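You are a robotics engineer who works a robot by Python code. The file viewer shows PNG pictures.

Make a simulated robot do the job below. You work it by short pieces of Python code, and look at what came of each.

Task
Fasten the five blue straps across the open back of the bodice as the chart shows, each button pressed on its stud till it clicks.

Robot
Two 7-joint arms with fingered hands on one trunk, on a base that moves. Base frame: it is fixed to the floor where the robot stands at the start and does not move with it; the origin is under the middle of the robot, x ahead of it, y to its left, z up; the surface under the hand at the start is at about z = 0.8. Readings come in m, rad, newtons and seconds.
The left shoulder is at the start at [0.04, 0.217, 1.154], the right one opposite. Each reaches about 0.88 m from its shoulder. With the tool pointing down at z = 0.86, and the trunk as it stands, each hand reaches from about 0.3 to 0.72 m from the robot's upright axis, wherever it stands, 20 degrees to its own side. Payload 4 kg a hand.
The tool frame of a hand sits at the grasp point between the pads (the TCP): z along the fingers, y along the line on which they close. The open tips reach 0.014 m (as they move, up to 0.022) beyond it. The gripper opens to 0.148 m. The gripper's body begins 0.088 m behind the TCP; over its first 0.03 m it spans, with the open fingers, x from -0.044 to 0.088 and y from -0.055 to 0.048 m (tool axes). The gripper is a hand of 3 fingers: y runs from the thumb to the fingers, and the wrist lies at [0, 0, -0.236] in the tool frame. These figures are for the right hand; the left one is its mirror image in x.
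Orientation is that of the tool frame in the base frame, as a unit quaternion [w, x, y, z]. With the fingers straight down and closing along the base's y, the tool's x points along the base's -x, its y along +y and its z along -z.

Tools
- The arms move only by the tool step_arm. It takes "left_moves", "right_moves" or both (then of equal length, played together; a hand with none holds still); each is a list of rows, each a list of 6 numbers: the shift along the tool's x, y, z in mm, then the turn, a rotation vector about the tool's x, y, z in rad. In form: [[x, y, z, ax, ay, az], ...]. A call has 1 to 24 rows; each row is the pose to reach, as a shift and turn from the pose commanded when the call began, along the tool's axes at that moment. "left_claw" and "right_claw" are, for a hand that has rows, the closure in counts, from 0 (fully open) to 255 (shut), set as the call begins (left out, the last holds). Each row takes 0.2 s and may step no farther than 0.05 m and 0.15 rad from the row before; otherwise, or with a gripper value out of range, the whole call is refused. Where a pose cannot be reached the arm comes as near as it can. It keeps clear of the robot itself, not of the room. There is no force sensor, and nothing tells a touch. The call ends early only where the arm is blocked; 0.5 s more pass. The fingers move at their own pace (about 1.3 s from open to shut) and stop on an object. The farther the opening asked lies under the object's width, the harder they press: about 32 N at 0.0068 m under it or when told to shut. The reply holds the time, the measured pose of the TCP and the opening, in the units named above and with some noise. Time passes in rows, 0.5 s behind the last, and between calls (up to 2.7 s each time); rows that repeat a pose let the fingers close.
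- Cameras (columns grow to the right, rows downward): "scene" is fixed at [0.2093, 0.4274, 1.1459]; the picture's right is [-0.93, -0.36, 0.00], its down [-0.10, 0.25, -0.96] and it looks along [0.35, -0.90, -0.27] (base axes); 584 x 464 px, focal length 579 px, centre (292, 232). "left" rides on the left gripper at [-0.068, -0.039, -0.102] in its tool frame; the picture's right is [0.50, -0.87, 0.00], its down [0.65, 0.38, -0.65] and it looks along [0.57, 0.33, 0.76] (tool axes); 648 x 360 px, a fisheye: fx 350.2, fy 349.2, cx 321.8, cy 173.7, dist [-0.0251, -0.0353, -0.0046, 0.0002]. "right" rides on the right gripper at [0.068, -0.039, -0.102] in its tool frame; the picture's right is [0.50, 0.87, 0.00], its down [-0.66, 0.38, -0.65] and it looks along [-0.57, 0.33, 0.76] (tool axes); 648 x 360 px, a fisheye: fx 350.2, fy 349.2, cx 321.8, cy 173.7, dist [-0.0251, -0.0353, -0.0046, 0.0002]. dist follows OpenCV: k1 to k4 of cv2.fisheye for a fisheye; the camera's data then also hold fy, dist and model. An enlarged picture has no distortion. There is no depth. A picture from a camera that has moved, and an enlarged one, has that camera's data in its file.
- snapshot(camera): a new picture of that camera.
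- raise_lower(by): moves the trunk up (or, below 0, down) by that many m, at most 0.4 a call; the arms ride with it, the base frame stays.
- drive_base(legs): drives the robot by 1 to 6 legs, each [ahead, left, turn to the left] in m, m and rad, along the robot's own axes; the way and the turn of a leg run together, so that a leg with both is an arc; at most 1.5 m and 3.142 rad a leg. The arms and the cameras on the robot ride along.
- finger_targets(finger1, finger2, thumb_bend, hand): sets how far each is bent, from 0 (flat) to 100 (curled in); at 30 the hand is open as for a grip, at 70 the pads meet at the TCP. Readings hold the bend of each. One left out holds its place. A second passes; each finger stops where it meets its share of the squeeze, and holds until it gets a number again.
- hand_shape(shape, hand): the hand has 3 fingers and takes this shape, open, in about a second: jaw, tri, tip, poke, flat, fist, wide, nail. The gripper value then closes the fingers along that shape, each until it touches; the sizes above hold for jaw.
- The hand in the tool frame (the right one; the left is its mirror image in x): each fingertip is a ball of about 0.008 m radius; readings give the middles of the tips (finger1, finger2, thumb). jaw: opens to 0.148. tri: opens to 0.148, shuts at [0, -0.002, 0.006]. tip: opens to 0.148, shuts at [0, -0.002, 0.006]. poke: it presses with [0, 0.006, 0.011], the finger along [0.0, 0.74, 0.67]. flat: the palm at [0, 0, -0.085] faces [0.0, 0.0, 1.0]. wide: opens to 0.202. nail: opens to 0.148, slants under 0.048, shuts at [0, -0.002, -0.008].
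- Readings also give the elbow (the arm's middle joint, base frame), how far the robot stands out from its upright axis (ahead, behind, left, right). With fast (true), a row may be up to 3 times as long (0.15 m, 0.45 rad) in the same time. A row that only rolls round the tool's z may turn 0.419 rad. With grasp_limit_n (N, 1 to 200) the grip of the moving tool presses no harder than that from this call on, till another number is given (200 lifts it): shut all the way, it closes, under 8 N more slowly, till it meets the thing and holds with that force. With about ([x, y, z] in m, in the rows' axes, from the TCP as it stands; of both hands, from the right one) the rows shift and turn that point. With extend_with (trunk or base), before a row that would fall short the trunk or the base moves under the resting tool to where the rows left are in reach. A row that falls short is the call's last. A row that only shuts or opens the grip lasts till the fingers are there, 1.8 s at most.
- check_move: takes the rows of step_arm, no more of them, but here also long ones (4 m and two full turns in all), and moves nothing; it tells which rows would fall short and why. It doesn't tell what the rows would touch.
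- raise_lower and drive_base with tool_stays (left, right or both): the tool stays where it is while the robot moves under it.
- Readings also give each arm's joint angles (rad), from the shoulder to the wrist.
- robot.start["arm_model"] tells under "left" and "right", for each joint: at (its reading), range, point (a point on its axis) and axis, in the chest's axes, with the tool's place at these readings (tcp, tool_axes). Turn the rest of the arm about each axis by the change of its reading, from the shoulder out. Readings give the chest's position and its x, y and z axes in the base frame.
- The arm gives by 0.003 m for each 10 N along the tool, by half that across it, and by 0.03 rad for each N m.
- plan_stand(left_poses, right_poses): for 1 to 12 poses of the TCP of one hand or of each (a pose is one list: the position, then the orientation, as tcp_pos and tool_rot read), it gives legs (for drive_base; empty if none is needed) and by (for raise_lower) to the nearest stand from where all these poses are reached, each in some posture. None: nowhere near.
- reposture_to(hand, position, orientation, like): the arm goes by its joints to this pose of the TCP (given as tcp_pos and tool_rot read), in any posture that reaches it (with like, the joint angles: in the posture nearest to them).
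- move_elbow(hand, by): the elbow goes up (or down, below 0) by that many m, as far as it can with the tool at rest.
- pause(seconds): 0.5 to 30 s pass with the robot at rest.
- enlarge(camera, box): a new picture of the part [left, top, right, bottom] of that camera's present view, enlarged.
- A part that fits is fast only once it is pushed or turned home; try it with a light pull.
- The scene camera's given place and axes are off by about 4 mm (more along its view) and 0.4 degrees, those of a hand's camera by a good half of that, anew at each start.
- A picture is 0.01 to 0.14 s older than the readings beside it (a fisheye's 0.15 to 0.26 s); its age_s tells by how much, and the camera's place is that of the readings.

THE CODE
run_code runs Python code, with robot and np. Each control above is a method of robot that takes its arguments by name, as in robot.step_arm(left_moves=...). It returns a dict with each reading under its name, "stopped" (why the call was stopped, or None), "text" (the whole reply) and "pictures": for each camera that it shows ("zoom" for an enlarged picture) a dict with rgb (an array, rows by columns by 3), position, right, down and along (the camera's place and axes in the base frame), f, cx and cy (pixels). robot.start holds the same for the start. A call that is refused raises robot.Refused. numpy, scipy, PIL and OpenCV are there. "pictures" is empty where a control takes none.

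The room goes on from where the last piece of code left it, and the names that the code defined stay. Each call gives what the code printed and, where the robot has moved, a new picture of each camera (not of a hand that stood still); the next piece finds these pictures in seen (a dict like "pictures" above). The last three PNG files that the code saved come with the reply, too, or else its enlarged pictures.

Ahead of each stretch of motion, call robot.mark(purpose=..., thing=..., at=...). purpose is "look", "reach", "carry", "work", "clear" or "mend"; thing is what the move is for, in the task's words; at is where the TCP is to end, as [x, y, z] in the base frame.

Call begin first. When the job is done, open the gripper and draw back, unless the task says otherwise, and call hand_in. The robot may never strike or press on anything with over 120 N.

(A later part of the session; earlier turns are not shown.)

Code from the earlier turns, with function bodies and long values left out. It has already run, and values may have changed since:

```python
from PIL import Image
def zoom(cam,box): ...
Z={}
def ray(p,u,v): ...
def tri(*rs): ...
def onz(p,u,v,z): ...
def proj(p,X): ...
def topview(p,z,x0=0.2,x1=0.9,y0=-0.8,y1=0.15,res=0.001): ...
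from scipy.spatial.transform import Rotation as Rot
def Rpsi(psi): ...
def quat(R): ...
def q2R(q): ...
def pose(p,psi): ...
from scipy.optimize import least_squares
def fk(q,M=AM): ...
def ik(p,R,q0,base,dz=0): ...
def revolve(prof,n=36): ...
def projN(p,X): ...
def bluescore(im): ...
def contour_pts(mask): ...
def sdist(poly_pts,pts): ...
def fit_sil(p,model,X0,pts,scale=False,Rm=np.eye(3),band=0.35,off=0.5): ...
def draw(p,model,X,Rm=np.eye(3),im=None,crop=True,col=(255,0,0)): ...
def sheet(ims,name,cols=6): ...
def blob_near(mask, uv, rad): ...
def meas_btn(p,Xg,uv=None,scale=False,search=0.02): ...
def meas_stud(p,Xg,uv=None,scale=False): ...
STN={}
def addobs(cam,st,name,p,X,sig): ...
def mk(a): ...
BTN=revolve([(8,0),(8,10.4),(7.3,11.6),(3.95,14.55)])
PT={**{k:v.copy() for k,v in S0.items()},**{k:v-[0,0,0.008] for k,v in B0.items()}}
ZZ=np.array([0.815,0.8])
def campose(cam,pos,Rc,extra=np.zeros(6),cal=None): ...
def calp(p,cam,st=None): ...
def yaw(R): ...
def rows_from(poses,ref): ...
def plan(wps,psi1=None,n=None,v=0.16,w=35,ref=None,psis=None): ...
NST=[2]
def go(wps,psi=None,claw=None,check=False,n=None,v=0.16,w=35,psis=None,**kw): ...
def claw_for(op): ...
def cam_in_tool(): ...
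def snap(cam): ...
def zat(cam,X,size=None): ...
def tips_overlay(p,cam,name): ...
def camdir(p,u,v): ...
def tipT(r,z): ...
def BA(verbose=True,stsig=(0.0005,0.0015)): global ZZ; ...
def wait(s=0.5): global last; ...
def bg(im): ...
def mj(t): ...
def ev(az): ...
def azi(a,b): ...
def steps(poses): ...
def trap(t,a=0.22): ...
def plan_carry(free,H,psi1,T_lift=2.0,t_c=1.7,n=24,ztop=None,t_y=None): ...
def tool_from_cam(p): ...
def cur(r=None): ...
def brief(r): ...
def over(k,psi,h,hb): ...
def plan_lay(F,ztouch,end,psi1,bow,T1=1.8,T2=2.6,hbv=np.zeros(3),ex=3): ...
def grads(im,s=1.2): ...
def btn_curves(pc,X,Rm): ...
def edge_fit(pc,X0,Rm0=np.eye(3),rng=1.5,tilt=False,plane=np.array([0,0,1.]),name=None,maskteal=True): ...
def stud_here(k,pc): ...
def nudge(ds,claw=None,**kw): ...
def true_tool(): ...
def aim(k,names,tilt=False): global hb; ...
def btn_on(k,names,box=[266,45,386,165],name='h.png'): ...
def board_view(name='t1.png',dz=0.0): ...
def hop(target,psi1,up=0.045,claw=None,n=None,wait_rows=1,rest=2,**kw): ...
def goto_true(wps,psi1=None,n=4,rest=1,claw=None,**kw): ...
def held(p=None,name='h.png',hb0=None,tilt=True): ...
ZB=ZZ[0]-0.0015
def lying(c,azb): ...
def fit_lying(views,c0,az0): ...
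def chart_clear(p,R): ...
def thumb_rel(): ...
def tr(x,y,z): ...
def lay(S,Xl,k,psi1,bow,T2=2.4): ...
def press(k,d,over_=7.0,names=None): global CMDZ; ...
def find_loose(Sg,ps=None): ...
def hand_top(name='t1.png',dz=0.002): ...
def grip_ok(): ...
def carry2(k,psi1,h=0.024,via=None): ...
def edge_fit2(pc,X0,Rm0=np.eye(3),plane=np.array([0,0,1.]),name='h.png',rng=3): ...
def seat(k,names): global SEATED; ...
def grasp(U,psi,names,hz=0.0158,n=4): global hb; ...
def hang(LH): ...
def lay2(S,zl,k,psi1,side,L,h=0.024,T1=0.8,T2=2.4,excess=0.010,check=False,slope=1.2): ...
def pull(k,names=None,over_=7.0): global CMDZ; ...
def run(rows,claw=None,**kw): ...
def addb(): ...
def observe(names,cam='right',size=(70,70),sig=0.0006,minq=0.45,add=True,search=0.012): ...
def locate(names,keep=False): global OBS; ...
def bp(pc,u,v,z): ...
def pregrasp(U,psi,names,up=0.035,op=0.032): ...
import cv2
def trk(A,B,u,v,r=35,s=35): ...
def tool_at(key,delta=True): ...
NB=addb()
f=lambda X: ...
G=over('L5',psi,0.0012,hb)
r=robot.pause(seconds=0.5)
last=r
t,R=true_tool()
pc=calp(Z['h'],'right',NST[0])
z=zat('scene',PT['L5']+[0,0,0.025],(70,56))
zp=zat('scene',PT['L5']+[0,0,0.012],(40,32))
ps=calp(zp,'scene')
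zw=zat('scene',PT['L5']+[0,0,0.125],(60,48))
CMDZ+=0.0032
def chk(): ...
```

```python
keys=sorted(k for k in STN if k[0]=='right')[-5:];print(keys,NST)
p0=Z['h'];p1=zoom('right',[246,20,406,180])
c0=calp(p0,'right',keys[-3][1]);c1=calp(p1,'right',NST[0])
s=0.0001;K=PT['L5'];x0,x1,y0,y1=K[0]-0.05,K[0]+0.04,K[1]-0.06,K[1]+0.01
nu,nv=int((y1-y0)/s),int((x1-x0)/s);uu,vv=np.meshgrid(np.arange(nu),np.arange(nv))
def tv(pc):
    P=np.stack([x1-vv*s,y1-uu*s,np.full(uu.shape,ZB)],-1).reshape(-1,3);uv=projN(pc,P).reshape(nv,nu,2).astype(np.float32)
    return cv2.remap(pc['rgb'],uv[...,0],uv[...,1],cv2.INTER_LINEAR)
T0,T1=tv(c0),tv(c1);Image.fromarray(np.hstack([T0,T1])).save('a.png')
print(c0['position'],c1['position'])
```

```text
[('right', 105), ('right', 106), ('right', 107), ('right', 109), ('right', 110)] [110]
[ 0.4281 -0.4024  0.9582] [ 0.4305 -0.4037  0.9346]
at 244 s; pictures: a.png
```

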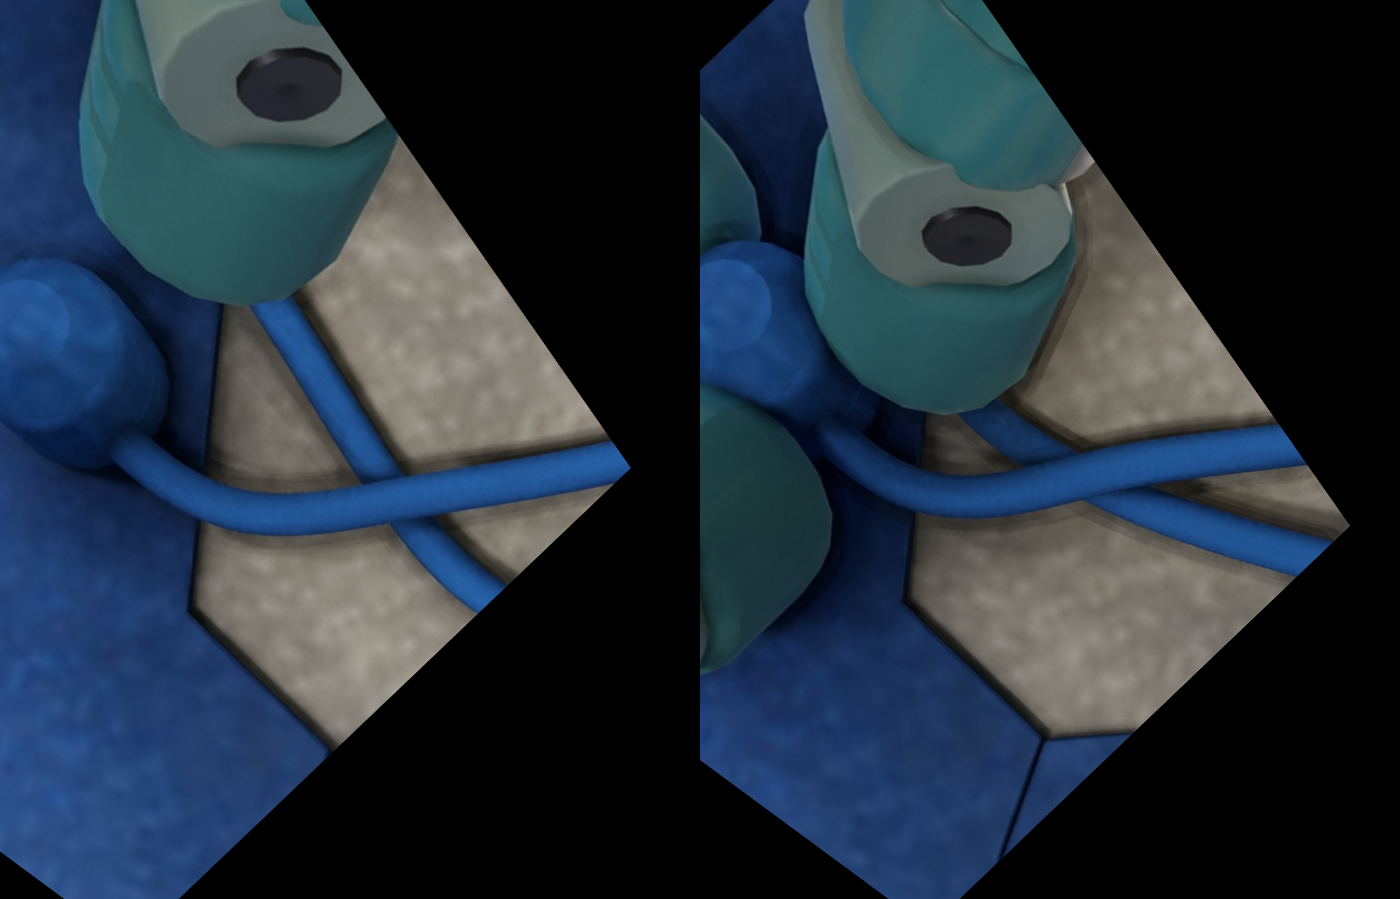

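```python
def hp(I):
    g=cv2.cvtColor(I,cv2.COLOR_RGB2GRAY).astype(np.float32)+3;g=np.log(g);return cv2.GaussianBlur(g,(0,0),2.0)-cv2.GaussianBlur(g,(0,0),10)
G0,G1=hp(T0),hp(T1);M=[]
for (u,v,zz) in [(430,330,ZB),(470,380,ZB),(420,280,ZB),(330,640,ZB),(380,640,ZB),(290,610,ZB),(192,611,ZZ[0]),(100,750,ZZ[0]),(180,800,ZZ[0]),(220,740,ZZ[0]),(120,690,ZZ[0]),(140,830,ZZ[0])]:
    r=28;T=G0[v-r:v+r,u-r:u+r];W=G1[v-r-20:v+r+10,u-r:u+r+35];m=cv2.matchTemplate(W,T,cv2.TM_CCOEFF_NORMED);j,i=np.unravel_index(m.argmax(),m.shape)
    if 0<j<m.shape[0]-1 and 0<i<m.shape[1]-1:
        di=0.5*(m[j,i-1]-m[j,i+1])/(m[j,i-1]-2*m[j,i]+m[j,i+1]);dj=0.5*(m[j-1,i]-m[j+1,i])/(m[j-1,i]-2*m[j,i]+m[j+1,i])
        print((u,v),round(i+di,1),round(j+dj-20,1),round(float(m.max()),2))
        if m.max()>0.7: M.append((u,v,u+i+di,v+j+dj-20,zz))
W3=lambda u,v:np.array([x1-v*s,y1-u*s,ZB]);o0,o1=c0['position'],c1['position']
def res(x):
    out=[x[3:]/0.003]
    for u,v,u2,v2,zz in M:
        X=o0+(W3(u,v)-o0)*(zz-o0[2])/(ZB-o0[2]);d1=Rot.from_rotvec(x[3:]).apply(W3(u2,v2)-o1);o=o1+x[:3]
        out.append(((o+d1*(zz-o[2])/d1[2])-X)[:2]/0.00005)
    return np.concatenate(out)
sol=least_squares(res,np.zeros(6),x_scale=1e-3);cov=np.linalg.inv(sol.jac.T@sol.jac)
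print('camera shift mm',(o1+sol.x[:3]-o0)*1e3,'+-',np.sqrt(np.diag(cov))[:3]*1e3,'commanded (1.4,-0.3,-20.4)',np.round(sol.fun,1))
```

```text
(430, 330) 11.2 -5.7 0.86
(470, 380) 10.1 -5.3 0.79
(420, 280) 31.0 -9.0 0.25
(330, 640) 14.1 -9.9 0.95
(380, 640) 14.2 -11.0 0.34
(290, 610) 14.4 -9.6 0.93
(192, 611) 15.1 -9.1 0.99
(100, 750) 15.3 -11.1 0.95
(180, 800) 14.9 -11.9 0.96
(220, 740) 13.9 -11.5 0.95
(120, 690) 15.6 -11.0 0.94
(140, 830) 18.3 -14.0 0.56
camera shift mm [  0.8858  -0.2862 -21.6414] +- [0.3578 0.3649 0.2026] commanded (1.4,-0.3,-20.4) [-0.3 -0.1 -0.6  1.2  0.2 -1.4  1.4  0.2 -1.4  0.7 -1.1 -1.  -1.2 -0.5  1.2 -0.4  0.1  0.2  0.9  0.9 -0. ]
at 244 s; pictures: none, as the robot has not moved
```

```python
nudge([[0,0,0.9]]*4);CMDZ+=0.0009
chk()
```

```text
t 244.7 tcp [ 0.4862 -0.3467  0.8302] cam-tcp [ 0.4859 -0.3468  0.83  ] yaw 13.8 z-axis [-0.0056 -0.0004 -1.    ] open 0.0077 stopped None
  tips [[0.0125, 0.0069, 0.0076], [-0.0111, 0.0067, 0.007], [-0.0006, -0.0147, 0.007]] q [1.592, 1.649, -1.611, 2.367, -2.194, 1.892, 1.885] trunk [-0.243, 0.263]
bR3 q 0.74 shift [0.53 1.18 0.  ]
station delta [-0.3677 -0.7543 -0.7279  0.4857 -0.5173  0.2835] res [0.1]
true tool [ 0.4854 -0.3479  0.83  ] cmd z 0.8333 | off if seated (mm) [ 0.65   -1.4831] = lift of -0.86 mm q 0.42
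jointL (np.int64(1), np.int64(-9), 1.0)
jointR (np.int64(0), np.int64(-10), 1.0)
seam (np.int64(0), np.int64(0), 0.99)
top (np.int64(0), np.int64(0), 1.0)
palm (np.int64(1), np.int64(-7), 0.99)
palm2 (np.int64(1), np.int64(-7), 0.98)
px per mm at palm [ 0.0469 -6.6104]
at 245 s; pictures: scene, h.png, a.png
```

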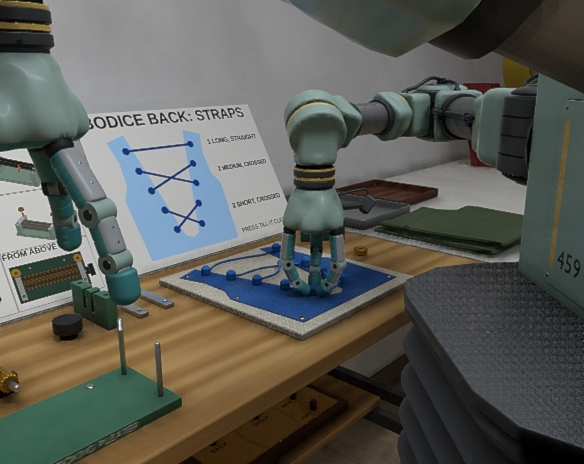

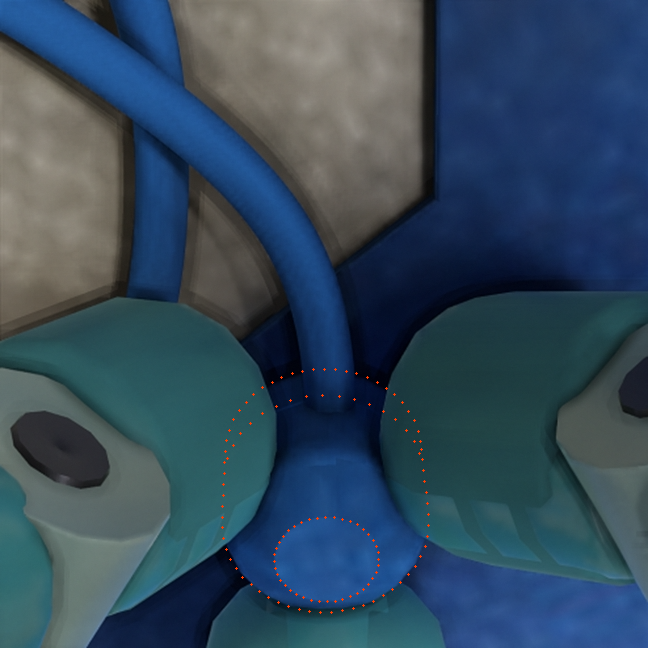

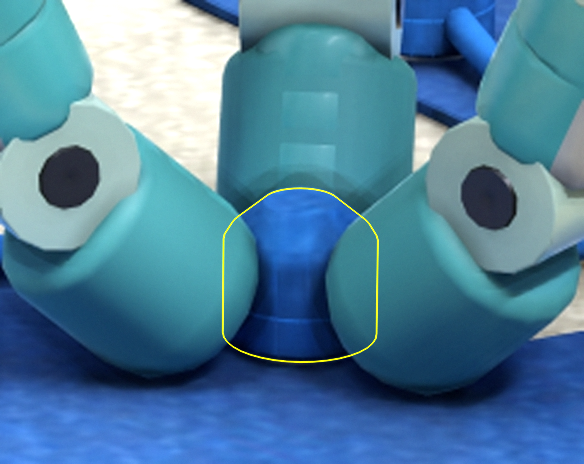

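```python
robot.mark(purpose='clear',thing='bodice',at=[0.48,-0.40,0.965])
nudge([[0,0,-1.2],[0,0,-1.2],[0,0,6],[0,0,22],[0,0,45]],claw=claw_for(0.026),grasp_limit_n=200)
nudge([[-1,-6,14],[-2,-20,38],[-4,-36,64],[-5,-48,80],[-5,-53,87],[-5,-53,87],[-5,-53,87],[-5,-53,87]],claw=0)
ims=[]
for k in ['L1','L2','L3','L4','L5','R1','R2','R3','R4','R5']:
    z=zat('scene',PT[k]+[0,0,0.007],(22,18));ps=calp(z,'scene')
    im=np.clip(draw(ps,BTN,PT[k]+[0,0,0.0012],crop=False,col=(255,255,0))*1.7,0,255).astype(np.uint8)
    c=im.shape[1]//2;im=np.ascontiguousarray(im[60:420,c-160:c+160]);cv2.putText(im,k,(5,30),0,1,(255,0,0),2);ims.append(im)
Image.fromarray(np.vstack([np.hstack(ims[:5]),np.hstack(ims[5:])])).save('a.png')
z=zoom('scene',[95,95,415,345]);Image.fromarray(z['rgb']).save('b.png')
```

```text
t 246.3 tcp [ 0.4858 -0.3479  0.8784] cam-tcp [ 0.4849 -0.3464  0.8773] yaw 13.7 z-axis [-0.0031 -0.0003 -1.    ] open 0.0258 stopped None
  tips [[0.0191, 0.0106, 0.0063], [-0.019, 0.0102, 0.0058], [0.0005, -0.0215, 0.0059]] q [1.649, 1.641, -1.48, 2.354, -2.168, 2.089, 1.782] trunk [-0.243, 0.263]
t 248.0 tcp [ 0.48   -0.4009  0.9638] cam-tcp [ 0.48   -0.4004  0.9655] yaw 13.8 z-axis [-0.002   0.0059 -1.    ] open 0.1477 stopped None
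  tips [[0.071, 0.0408, 0.0062], [-0.0711, 0.0407, 0.0058], [-0.0006, -0.0821, 0.0055]] q [1.682, 1.709, -1.159, 2.217, -2.334, 2.625, 1.262] trunk [-0.243, 0.263]
at 248 s; pictures: scene, right, a.png, b.png
```

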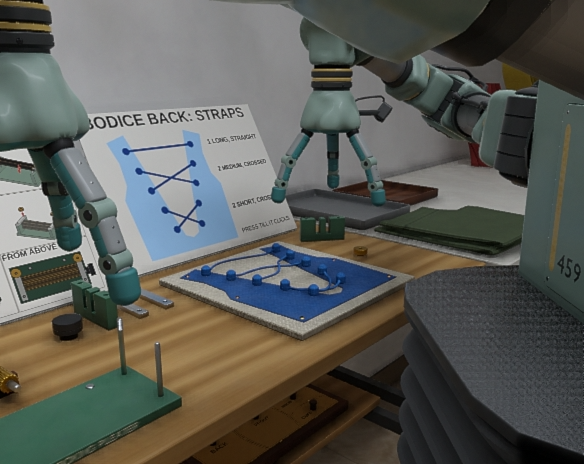

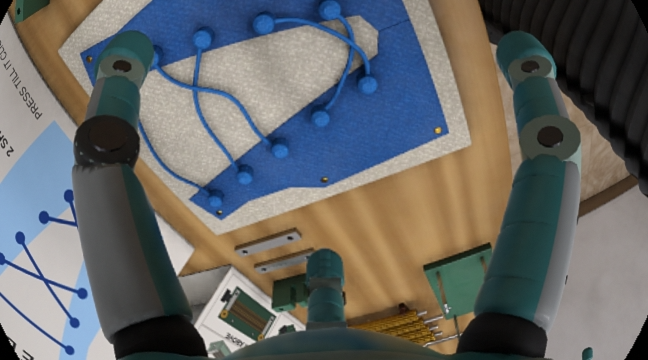

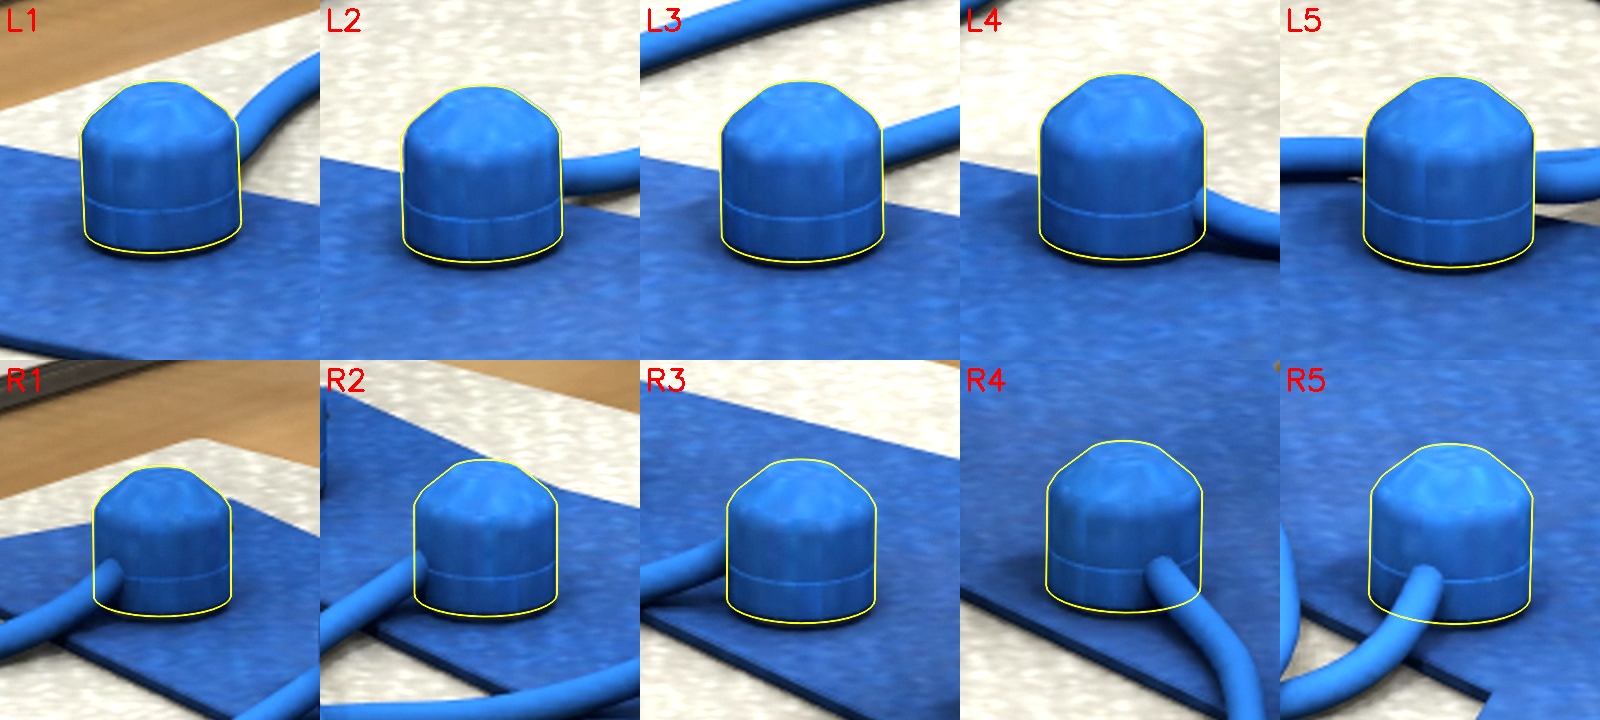

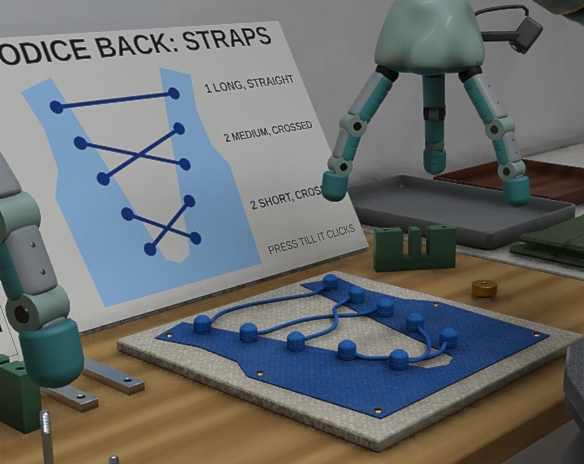

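Request:
hand_in()

```text
Handed in.
```

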